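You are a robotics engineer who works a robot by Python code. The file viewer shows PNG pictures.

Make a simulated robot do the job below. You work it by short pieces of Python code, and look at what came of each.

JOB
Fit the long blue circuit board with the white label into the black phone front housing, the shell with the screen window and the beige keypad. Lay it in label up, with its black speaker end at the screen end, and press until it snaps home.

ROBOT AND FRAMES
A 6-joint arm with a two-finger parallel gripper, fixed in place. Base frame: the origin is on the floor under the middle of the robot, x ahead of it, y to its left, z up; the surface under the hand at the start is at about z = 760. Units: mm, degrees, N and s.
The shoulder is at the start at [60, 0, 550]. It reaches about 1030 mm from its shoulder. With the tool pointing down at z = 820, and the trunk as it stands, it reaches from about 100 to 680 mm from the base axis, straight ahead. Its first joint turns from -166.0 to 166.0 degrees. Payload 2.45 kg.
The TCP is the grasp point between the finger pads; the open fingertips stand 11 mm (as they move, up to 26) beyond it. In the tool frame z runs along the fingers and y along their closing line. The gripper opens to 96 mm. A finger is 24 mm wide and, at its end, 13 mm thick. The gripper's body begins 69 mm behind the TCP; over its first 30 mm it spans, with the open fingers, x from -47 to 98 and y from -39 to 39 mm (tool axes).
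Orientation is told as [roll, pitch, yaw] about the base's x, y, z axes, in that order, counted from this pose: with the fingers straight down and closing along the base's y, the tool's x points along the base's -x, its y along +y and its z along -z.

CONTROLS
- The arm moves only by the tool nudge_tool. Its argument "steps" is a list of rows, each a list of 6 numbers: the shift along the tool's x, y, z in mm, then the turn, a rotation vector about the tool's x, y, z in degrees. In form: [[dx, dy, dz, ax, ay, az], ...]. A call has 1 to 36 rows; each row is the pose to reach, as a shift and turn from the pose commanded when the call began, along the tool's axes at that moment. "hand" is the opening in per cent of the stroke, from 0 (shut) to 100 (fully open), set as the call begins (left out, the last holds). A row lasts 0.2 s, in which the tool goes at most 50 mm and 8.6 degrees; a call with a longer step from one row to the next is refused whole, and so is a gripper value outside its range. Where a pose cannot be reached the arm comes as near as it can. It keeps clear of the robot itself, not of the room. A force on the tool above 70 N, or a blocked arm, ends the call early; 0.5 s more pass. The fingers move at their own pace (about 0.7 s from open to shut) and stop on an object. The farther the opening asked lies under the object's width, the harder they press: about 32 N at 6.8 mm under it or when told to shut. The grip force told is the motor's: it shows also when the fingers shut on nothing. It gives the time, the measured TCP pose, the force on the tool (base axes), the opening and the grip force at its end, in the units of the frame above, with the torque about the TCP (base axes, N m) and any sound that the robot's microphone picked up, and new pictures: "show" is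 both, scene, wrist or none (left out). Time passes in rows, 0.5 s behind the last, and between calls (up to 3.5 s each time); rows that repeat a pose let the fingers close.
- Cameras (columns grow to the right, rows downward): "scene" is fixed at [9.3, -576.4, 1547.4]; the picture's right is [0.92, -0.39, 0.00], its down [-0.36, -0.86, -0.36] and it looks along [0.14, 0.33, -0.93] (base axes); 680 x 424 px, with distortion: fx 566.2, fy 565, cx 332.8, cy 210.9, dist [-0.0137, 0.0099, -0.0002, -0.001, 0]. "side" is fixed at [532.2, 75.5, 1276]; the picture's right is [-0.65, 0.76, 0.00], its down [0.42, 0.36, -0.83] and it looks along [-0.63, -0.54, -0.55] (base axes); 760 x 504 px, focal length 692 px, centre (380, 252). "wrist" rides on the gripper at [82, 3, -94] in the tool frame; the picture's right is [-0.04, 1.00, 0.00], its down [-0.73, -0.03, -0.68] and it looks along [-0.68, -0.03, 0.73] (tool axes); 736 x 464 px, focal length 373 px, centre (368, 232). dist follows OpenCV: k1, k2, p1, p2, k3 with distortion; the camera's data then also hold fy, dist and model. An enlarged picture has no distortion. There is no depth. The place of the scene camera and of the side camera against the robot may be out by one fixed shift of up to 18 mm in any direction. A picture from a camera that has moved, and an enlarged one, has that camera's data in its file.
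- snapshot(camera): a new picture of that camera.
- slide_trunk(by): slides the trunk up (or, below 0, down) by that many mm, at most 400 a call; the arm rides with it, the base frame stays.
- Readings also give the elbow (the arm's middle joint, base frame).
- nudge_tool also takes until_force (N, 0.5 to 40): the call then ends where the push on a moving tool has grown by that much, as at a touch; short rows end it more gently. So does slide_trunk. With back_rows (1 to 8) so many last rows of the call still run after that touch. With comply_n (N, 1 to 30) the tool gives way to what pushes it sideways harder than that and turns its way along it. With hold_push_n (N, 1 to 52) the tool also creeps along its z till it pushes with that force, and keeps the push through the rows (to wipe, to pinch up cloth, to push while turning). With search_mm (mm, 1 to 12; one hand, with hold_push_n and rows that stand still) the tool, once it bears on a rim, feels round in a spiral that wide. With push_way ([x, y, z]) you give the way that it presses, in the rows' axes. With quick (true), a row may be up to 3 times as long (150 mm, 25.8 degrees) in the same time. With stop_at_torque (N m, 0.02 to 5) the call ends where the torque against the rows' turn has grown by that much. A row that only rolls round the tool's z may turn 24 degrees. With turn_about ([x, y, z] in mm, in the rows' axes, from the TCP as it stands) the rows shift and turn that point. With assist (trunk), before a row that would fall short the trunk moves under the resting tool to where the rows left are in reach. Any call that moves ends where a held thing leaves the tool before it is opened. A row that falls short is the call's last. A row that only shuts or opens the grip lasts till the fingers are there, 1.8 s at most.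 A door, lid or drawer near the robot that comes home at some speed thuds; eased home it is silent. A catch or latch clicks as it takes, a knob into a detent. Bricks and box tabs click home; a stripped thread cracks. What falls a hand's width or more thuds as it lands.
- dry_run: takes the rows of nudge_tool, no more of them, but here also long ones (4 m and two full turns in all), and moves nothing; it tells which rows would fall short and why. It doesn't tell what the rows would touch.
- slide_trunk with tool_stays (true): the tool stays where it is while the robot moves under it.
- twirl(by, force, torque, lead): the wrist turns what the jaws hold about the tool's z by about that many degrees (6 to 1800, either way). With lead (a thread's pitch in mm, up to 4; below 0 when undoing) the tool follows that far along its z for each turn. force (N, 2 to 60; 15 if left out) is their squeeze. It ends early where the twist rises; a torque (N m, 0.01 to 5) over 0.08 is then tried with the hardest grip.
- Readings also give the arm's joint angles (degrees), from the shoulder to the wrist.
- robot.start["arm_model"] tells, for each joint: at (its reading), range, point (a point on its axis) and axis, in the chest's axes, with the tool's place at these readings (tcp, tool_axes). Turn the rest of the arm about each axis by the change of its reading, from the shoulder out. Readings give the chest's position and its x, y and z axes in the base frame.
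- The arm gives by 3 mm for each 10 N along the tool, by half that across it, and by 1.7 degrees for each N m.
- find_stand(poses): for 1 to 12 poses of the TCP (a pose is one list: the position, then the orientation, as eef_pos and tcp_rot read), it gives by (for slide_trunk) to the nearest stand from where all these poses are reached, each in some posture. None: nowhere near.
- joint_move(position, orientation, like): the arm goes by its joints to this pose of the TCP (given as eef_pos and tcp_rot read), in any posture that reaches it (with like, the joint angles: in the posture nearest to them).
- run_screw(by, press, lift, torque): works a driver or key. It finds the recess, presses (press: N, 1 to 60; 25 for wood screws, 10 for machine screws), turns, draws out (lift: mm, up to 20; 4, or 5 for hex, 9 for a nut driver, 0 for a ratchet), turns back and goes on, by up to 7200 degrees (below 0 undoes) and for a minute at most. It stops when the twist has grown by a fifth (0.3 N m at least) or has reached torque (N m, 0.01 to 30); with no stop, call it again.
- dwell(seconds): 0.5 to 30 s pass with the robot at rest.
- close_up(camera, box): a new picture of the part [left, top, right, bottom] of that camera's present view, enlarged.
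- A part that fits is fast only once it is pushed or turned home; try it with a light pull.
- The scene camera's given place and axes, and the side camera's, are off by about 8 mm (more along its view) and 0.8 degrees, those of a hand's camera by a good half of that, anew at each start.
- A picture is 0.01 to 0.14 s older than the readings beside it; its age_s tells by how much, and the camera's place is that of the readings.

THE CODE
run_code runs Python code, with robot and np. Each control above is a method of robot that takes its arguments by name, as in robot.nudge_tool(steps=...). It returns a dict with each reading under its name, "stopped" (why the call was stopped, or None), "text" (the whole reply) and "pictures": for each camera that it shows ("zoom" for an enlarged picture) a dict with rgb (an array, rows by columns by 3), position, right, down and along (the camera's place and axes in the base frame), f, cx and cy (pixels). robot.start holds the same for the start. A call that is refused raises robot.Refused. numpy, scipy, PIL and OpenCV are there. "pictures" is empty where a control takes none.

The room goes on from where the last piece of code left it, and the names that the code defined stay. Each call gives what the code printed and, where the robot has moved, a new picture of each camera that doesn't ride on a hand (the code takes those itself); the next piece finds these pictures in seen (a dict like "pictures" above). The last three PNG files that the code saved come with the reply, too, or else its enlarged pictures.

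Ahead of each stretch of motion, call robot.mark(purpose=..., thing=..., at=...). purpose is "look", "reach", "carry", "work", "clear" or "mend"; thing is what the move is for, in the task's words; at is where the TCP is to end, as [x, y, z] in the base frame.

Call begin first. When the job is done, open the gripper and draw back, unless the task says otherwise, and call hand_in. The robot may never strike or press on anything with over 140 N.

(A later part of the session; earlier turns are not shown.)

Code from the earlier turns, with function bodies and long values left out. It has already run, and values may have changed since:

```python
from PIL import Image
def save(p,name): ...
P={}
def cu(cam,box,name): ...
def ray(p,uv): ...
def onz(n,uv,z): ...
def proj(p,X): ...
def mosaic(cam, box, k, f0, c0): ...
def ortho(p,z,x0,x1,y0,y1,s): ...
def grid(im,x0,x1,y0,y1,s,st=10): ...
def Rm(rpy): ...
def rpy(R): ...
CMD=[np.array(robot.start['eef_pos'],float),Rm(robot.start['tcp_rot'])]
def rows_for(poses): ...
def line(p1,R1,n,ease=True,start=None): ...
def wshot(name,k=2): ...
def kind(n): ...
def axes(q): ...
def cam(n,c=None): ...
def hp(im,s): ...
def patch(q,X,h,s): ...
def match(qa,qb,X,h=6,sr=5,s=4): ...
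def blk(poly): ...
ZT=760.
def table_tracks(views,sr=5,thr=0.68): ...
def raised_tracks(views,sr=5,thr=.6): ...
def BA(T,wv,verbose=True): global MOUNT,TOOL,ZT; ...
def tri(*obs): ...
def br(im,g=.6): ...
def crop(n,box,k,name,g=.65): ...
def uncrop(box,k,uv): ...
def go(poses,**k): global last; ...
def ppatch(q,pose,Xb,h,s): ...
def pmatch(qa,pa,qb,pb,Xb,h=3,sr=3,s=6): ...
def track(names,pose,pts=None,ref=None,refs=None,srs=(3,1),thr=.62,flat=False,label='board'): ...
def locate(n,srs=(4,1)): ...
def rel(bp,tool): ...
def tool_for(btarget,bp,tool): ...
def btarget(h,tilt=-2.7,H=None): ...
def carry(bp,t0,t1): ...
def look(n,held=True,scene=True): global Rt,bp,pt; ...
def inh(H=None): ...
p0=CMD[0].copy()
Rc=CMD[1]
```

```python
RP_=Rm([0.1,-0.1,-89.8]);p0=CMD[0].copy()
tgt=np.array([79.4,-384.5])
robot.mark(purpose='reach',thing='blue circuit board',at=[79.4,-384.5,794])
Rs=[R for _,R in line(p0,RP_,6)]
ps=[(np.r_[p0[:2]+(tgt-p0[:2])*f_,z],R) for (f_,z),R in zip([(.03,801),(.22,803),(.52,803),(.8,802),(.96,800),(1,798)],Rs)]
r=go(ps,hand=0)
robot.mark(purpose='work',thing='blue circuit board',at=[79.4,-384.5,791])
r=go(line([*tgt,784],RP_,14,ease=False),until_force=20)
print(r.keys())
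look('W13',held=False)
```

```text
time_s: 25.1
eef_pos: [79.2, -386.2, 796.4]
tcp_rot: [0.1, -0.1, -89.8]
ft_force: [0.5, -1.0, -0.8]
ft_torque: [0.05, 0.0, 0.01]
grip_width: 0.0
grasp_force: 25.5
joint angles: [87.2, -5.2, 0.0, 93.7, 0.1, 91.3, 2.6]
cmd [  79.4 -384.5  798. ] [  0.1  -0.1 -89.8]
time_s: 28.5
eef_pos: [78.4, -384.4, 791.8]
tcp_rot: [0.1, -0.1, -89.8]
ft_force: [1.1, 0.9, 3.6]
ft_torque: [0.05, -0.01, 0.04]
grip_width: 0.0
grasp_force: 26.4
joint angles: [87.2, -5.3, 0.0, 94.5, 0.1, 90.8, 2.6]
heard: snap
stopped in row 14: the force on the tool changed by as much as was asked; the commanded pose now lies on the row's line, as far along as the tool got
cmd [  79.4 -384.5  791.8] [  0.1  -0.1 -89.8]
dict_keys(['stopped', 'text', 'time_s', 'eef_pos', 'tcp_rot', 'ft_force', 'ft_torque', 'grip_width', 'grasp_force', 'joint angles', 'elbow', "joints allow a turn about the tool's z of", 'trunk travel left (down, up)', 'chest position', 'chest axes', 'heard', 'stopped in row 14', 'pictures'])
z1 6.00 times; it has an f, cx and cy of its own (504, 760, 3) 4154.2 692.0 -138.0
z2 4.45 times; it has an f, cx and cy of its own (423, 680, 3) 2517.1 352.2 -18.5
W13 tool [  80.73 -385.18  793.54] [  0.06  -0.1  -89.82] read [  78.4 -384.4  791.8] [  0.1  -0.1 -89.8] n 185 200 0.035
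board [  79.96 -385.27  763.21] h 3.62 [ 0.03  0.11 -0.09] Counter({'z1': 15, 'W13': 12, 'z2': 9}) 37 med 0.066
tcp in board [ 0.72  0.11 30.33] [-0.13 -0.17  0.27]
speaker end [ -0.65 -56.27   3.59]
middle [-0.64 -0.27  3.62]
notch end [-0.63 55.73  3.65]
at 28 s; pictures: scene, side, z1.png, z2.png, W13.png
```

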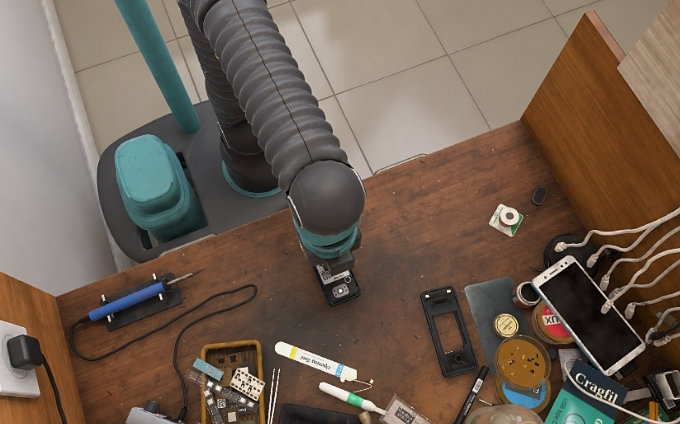

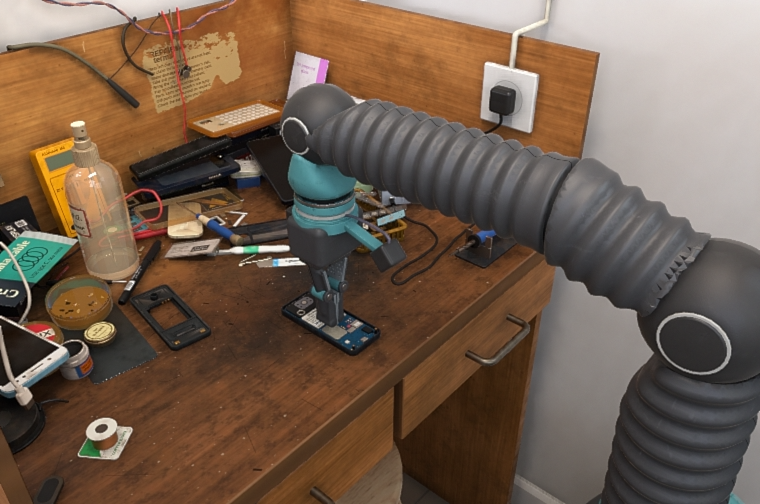

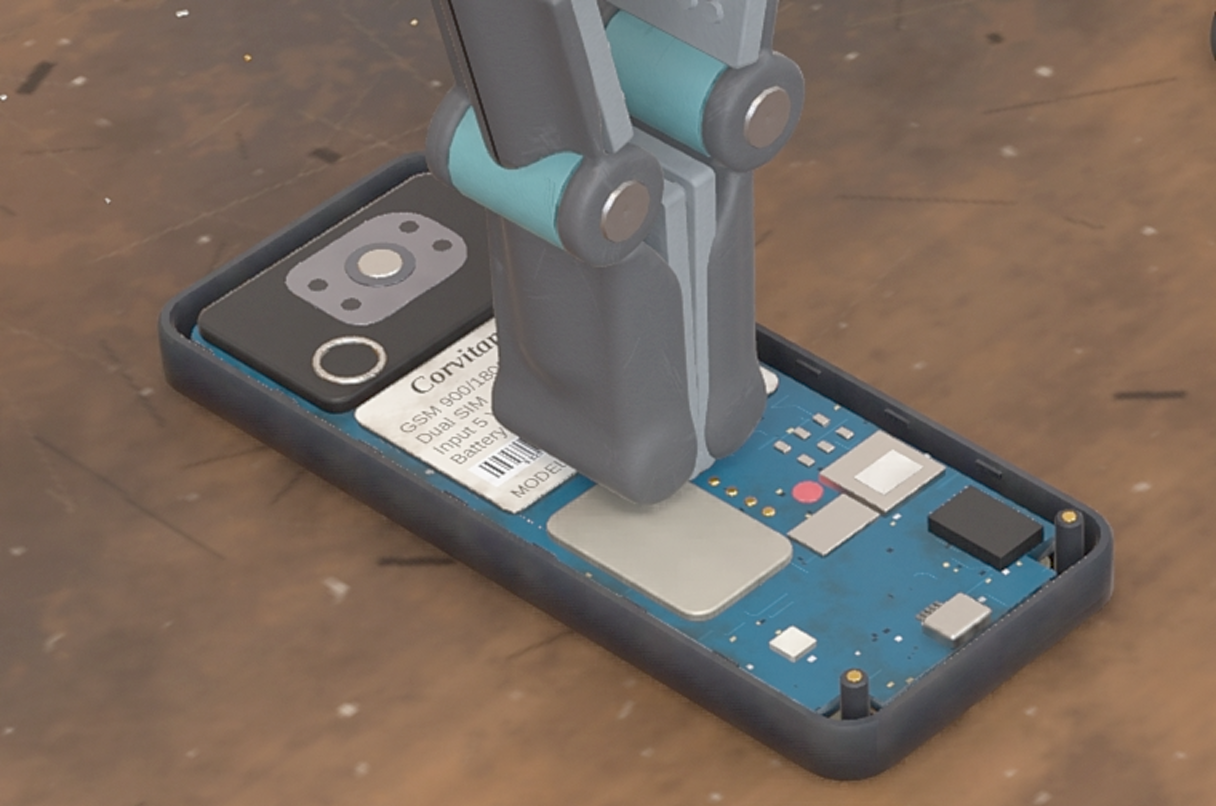

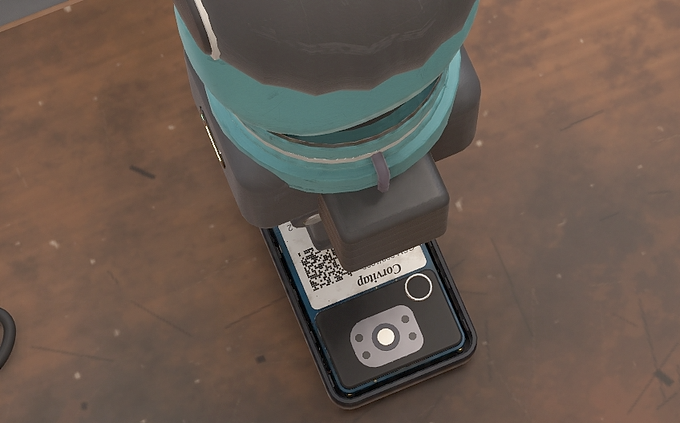

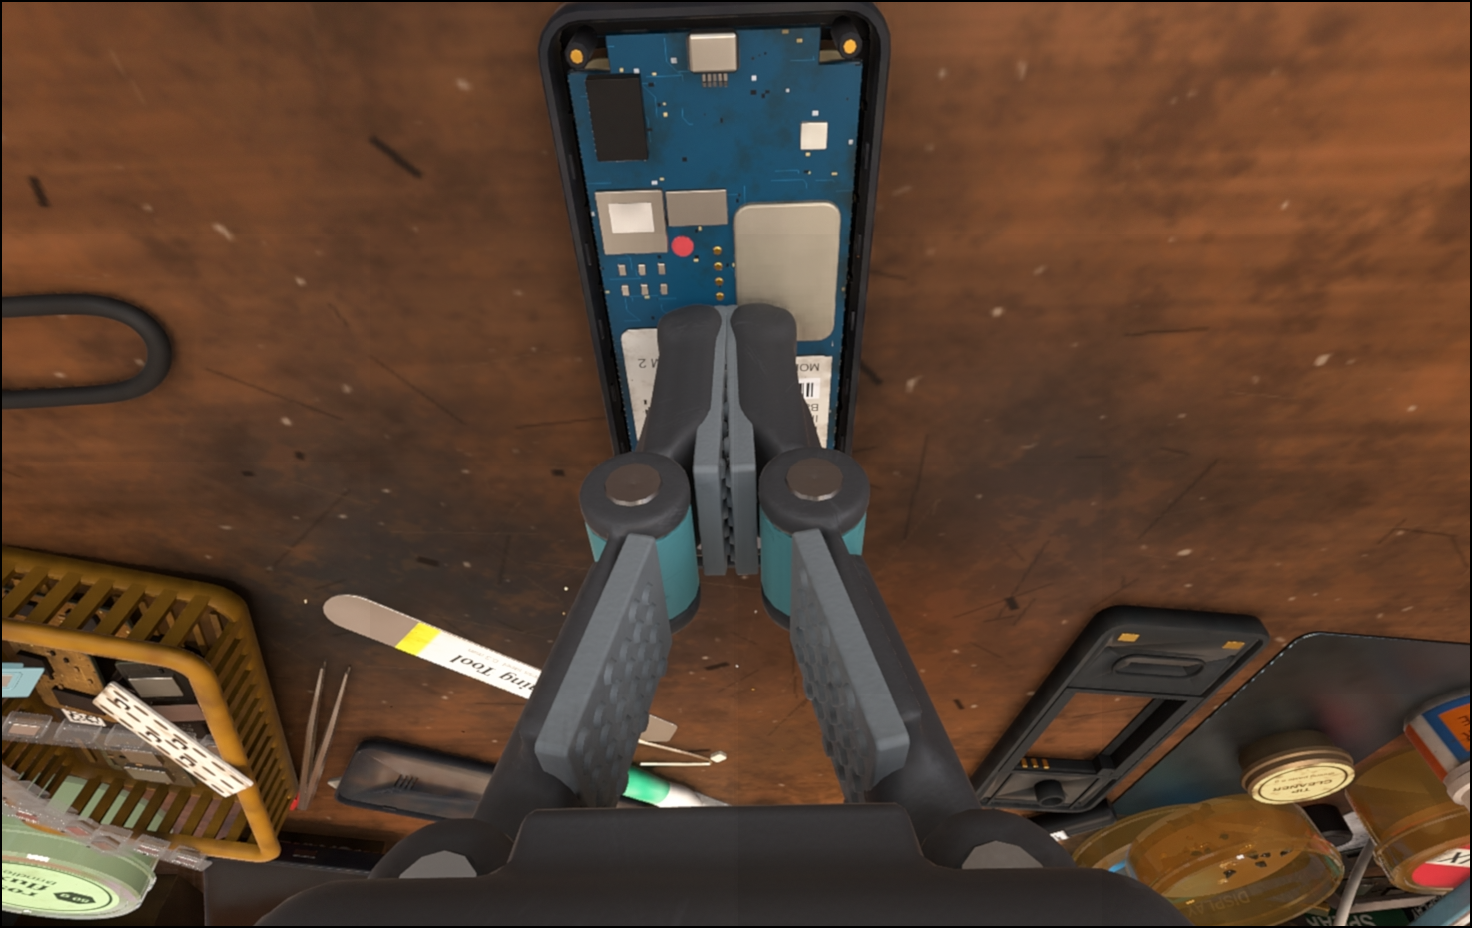

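```python
CMD[0][2]=792.8;p0=CMD[0].copy()
robot.mark(purpose='clear',thing='blue circuit board',at=[140,-360,890])
ps=[(p0+np.array(d),RP_) for d in [(0,0,10),(3,1,28),(14,6,50),(31,13,72),(49,20,88),(60.6,24.5,97)]]
r=go(ps,hand=100)
look('W14',held=False)
P['S9']=mosaic('scene',[200,170,600,424],3,566.2,(332.8,210.9))
a=(-20,330,-660,-300,2.4)
Image.fromarray(np.hstack([ortho(cam(n),ZT,*a) for n in ['S0','S9']])).save('cmp.png')
import os;os.remove('W14.png')
```

```text
time_s: 30.1
eef_pos: [140.2, -359.8, 888.3]
tcp_rot: [0.1, 0.1, -89.8]
ft_force: [0.0, -0.2, 0.5]
ft_torque: [-0.01, 0.03, -0.04]
grip_width: 95.7
grasp_force: 0.1
joint angles: [77.4, -4.2, 0.0, 78.6, 0.1, 105.7, 12.5]
cmd [ 140.  -360.   889.8] [  0.1  -0.1 -89.8]
z1 6.00 times; it has an f, cx and cy of its own (504, 760, 3) 4154.2 692.0 -138.0
z2 4.45 times; it has an f, cx and cy of its own (423, 680, 3) 2517.1 352.2 -18.5
W14 tool [ 141.19 -360.43  888.87] [ -0.     0.01 -89.9 ] read [ 140.2 -359.8  888.3] [  0.1   0.1 -89.8] n 259 272 0.035
board [  79.95 -385.27  763.21] h 3.61 [ 0.03  0.05 -0.06] Counter({'z2': 30, 'W14': 27, 'z1': 25}) 85 med 0.048
tcp in board [ 61.11  24.97 125.71] [-0.01 -0.05  0.17]
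speaker end [ -0.64 -56.27   3.58]
middle [-0.65 -0.27  3.61]
notch end [-0.67 55.73  3.64]
at 30 s; pictures: scene, side, z1.png, z2.png, cmp.png
```

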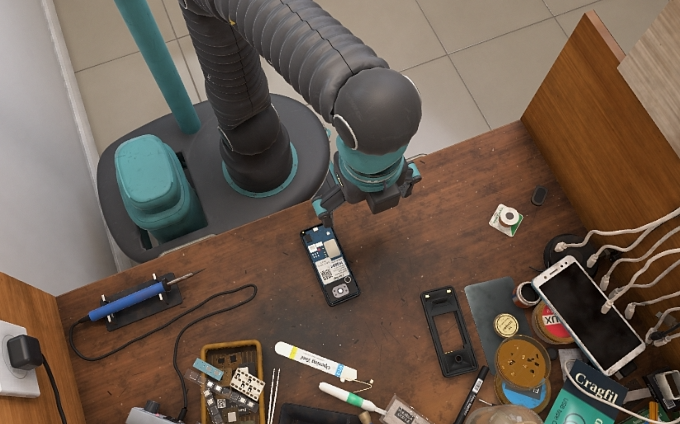

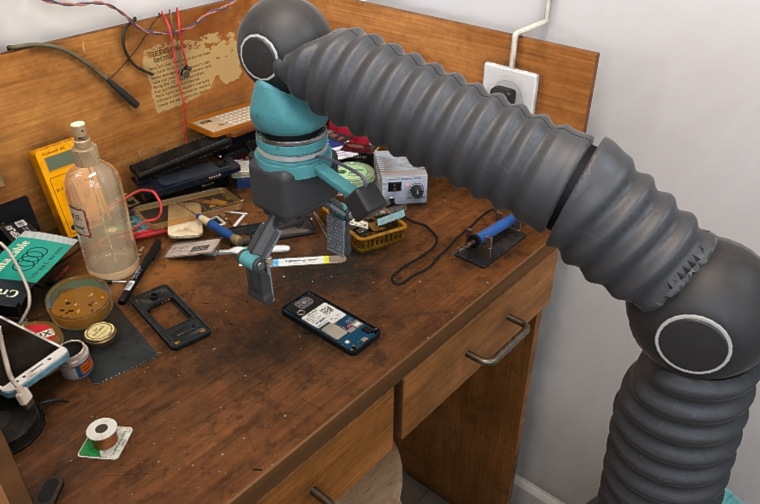

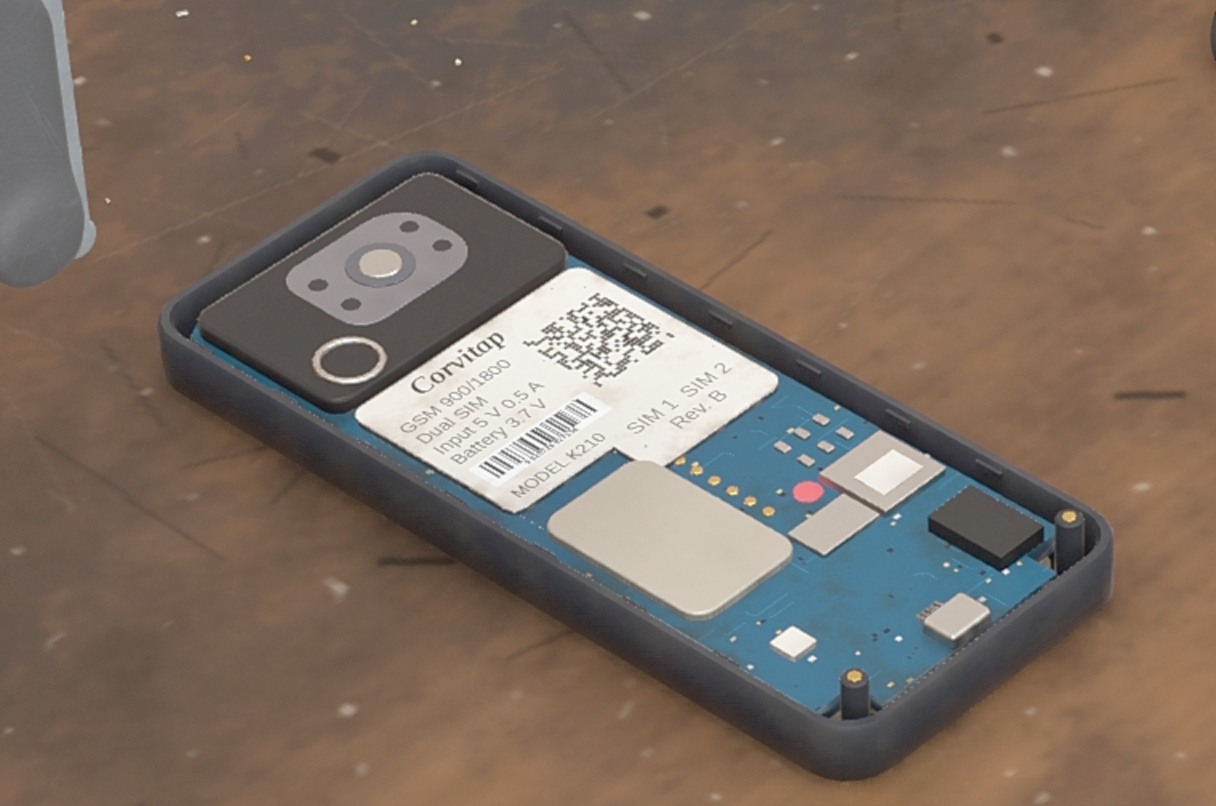

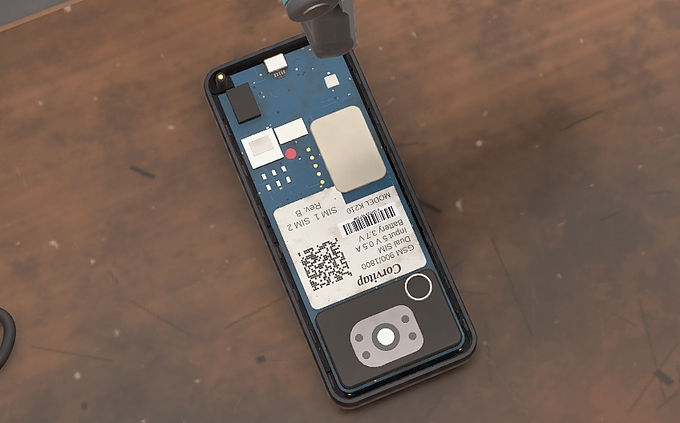

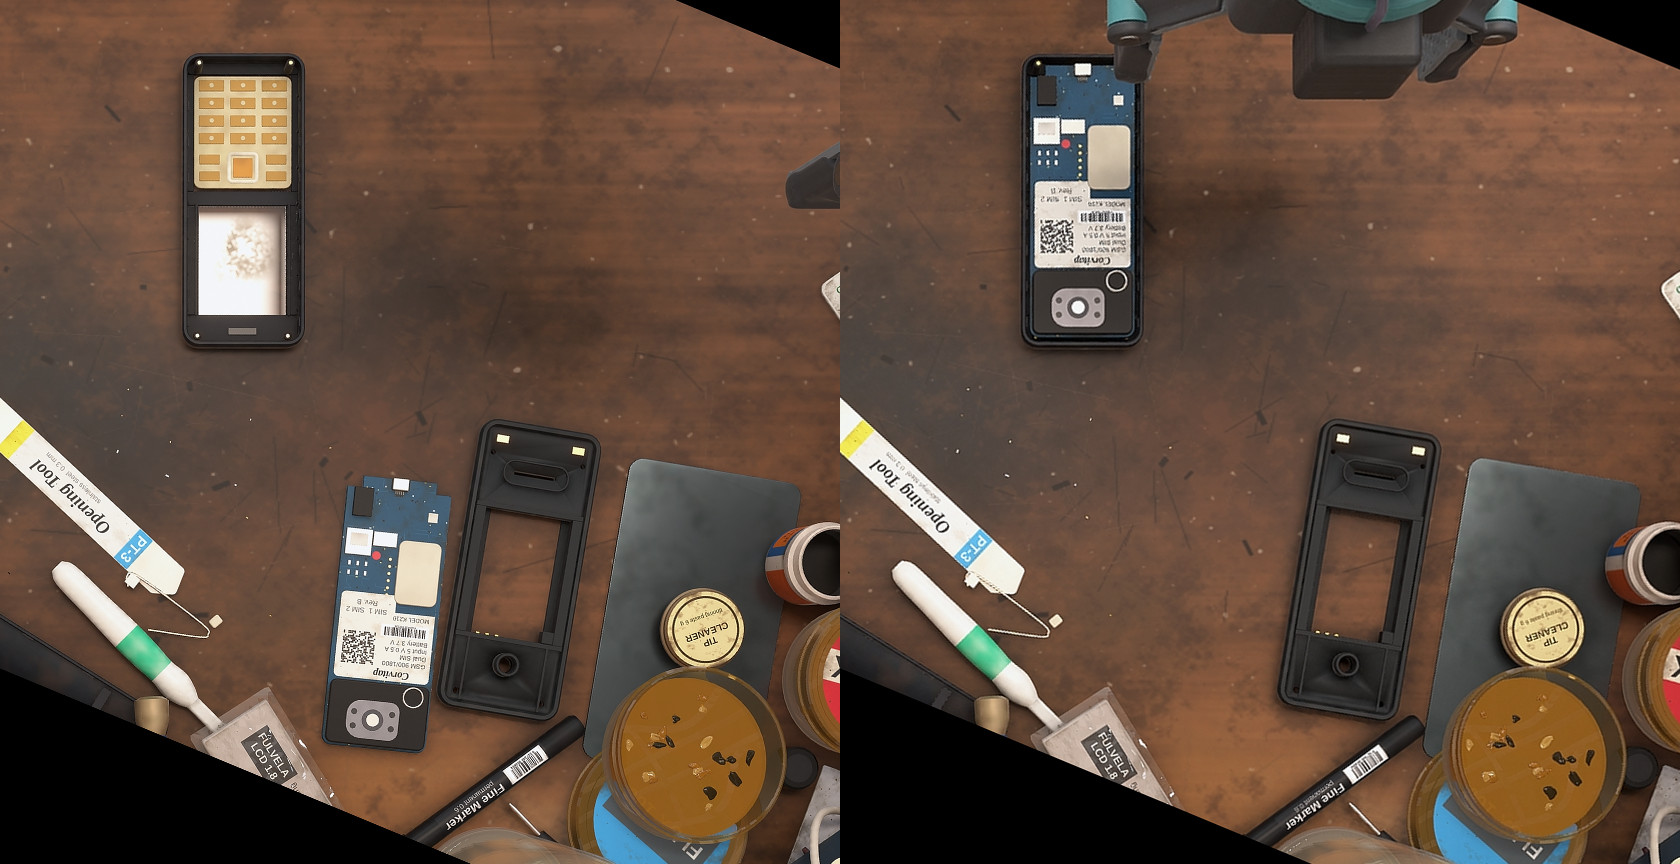

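Request:
hand_in()

```text
Handed in.
```

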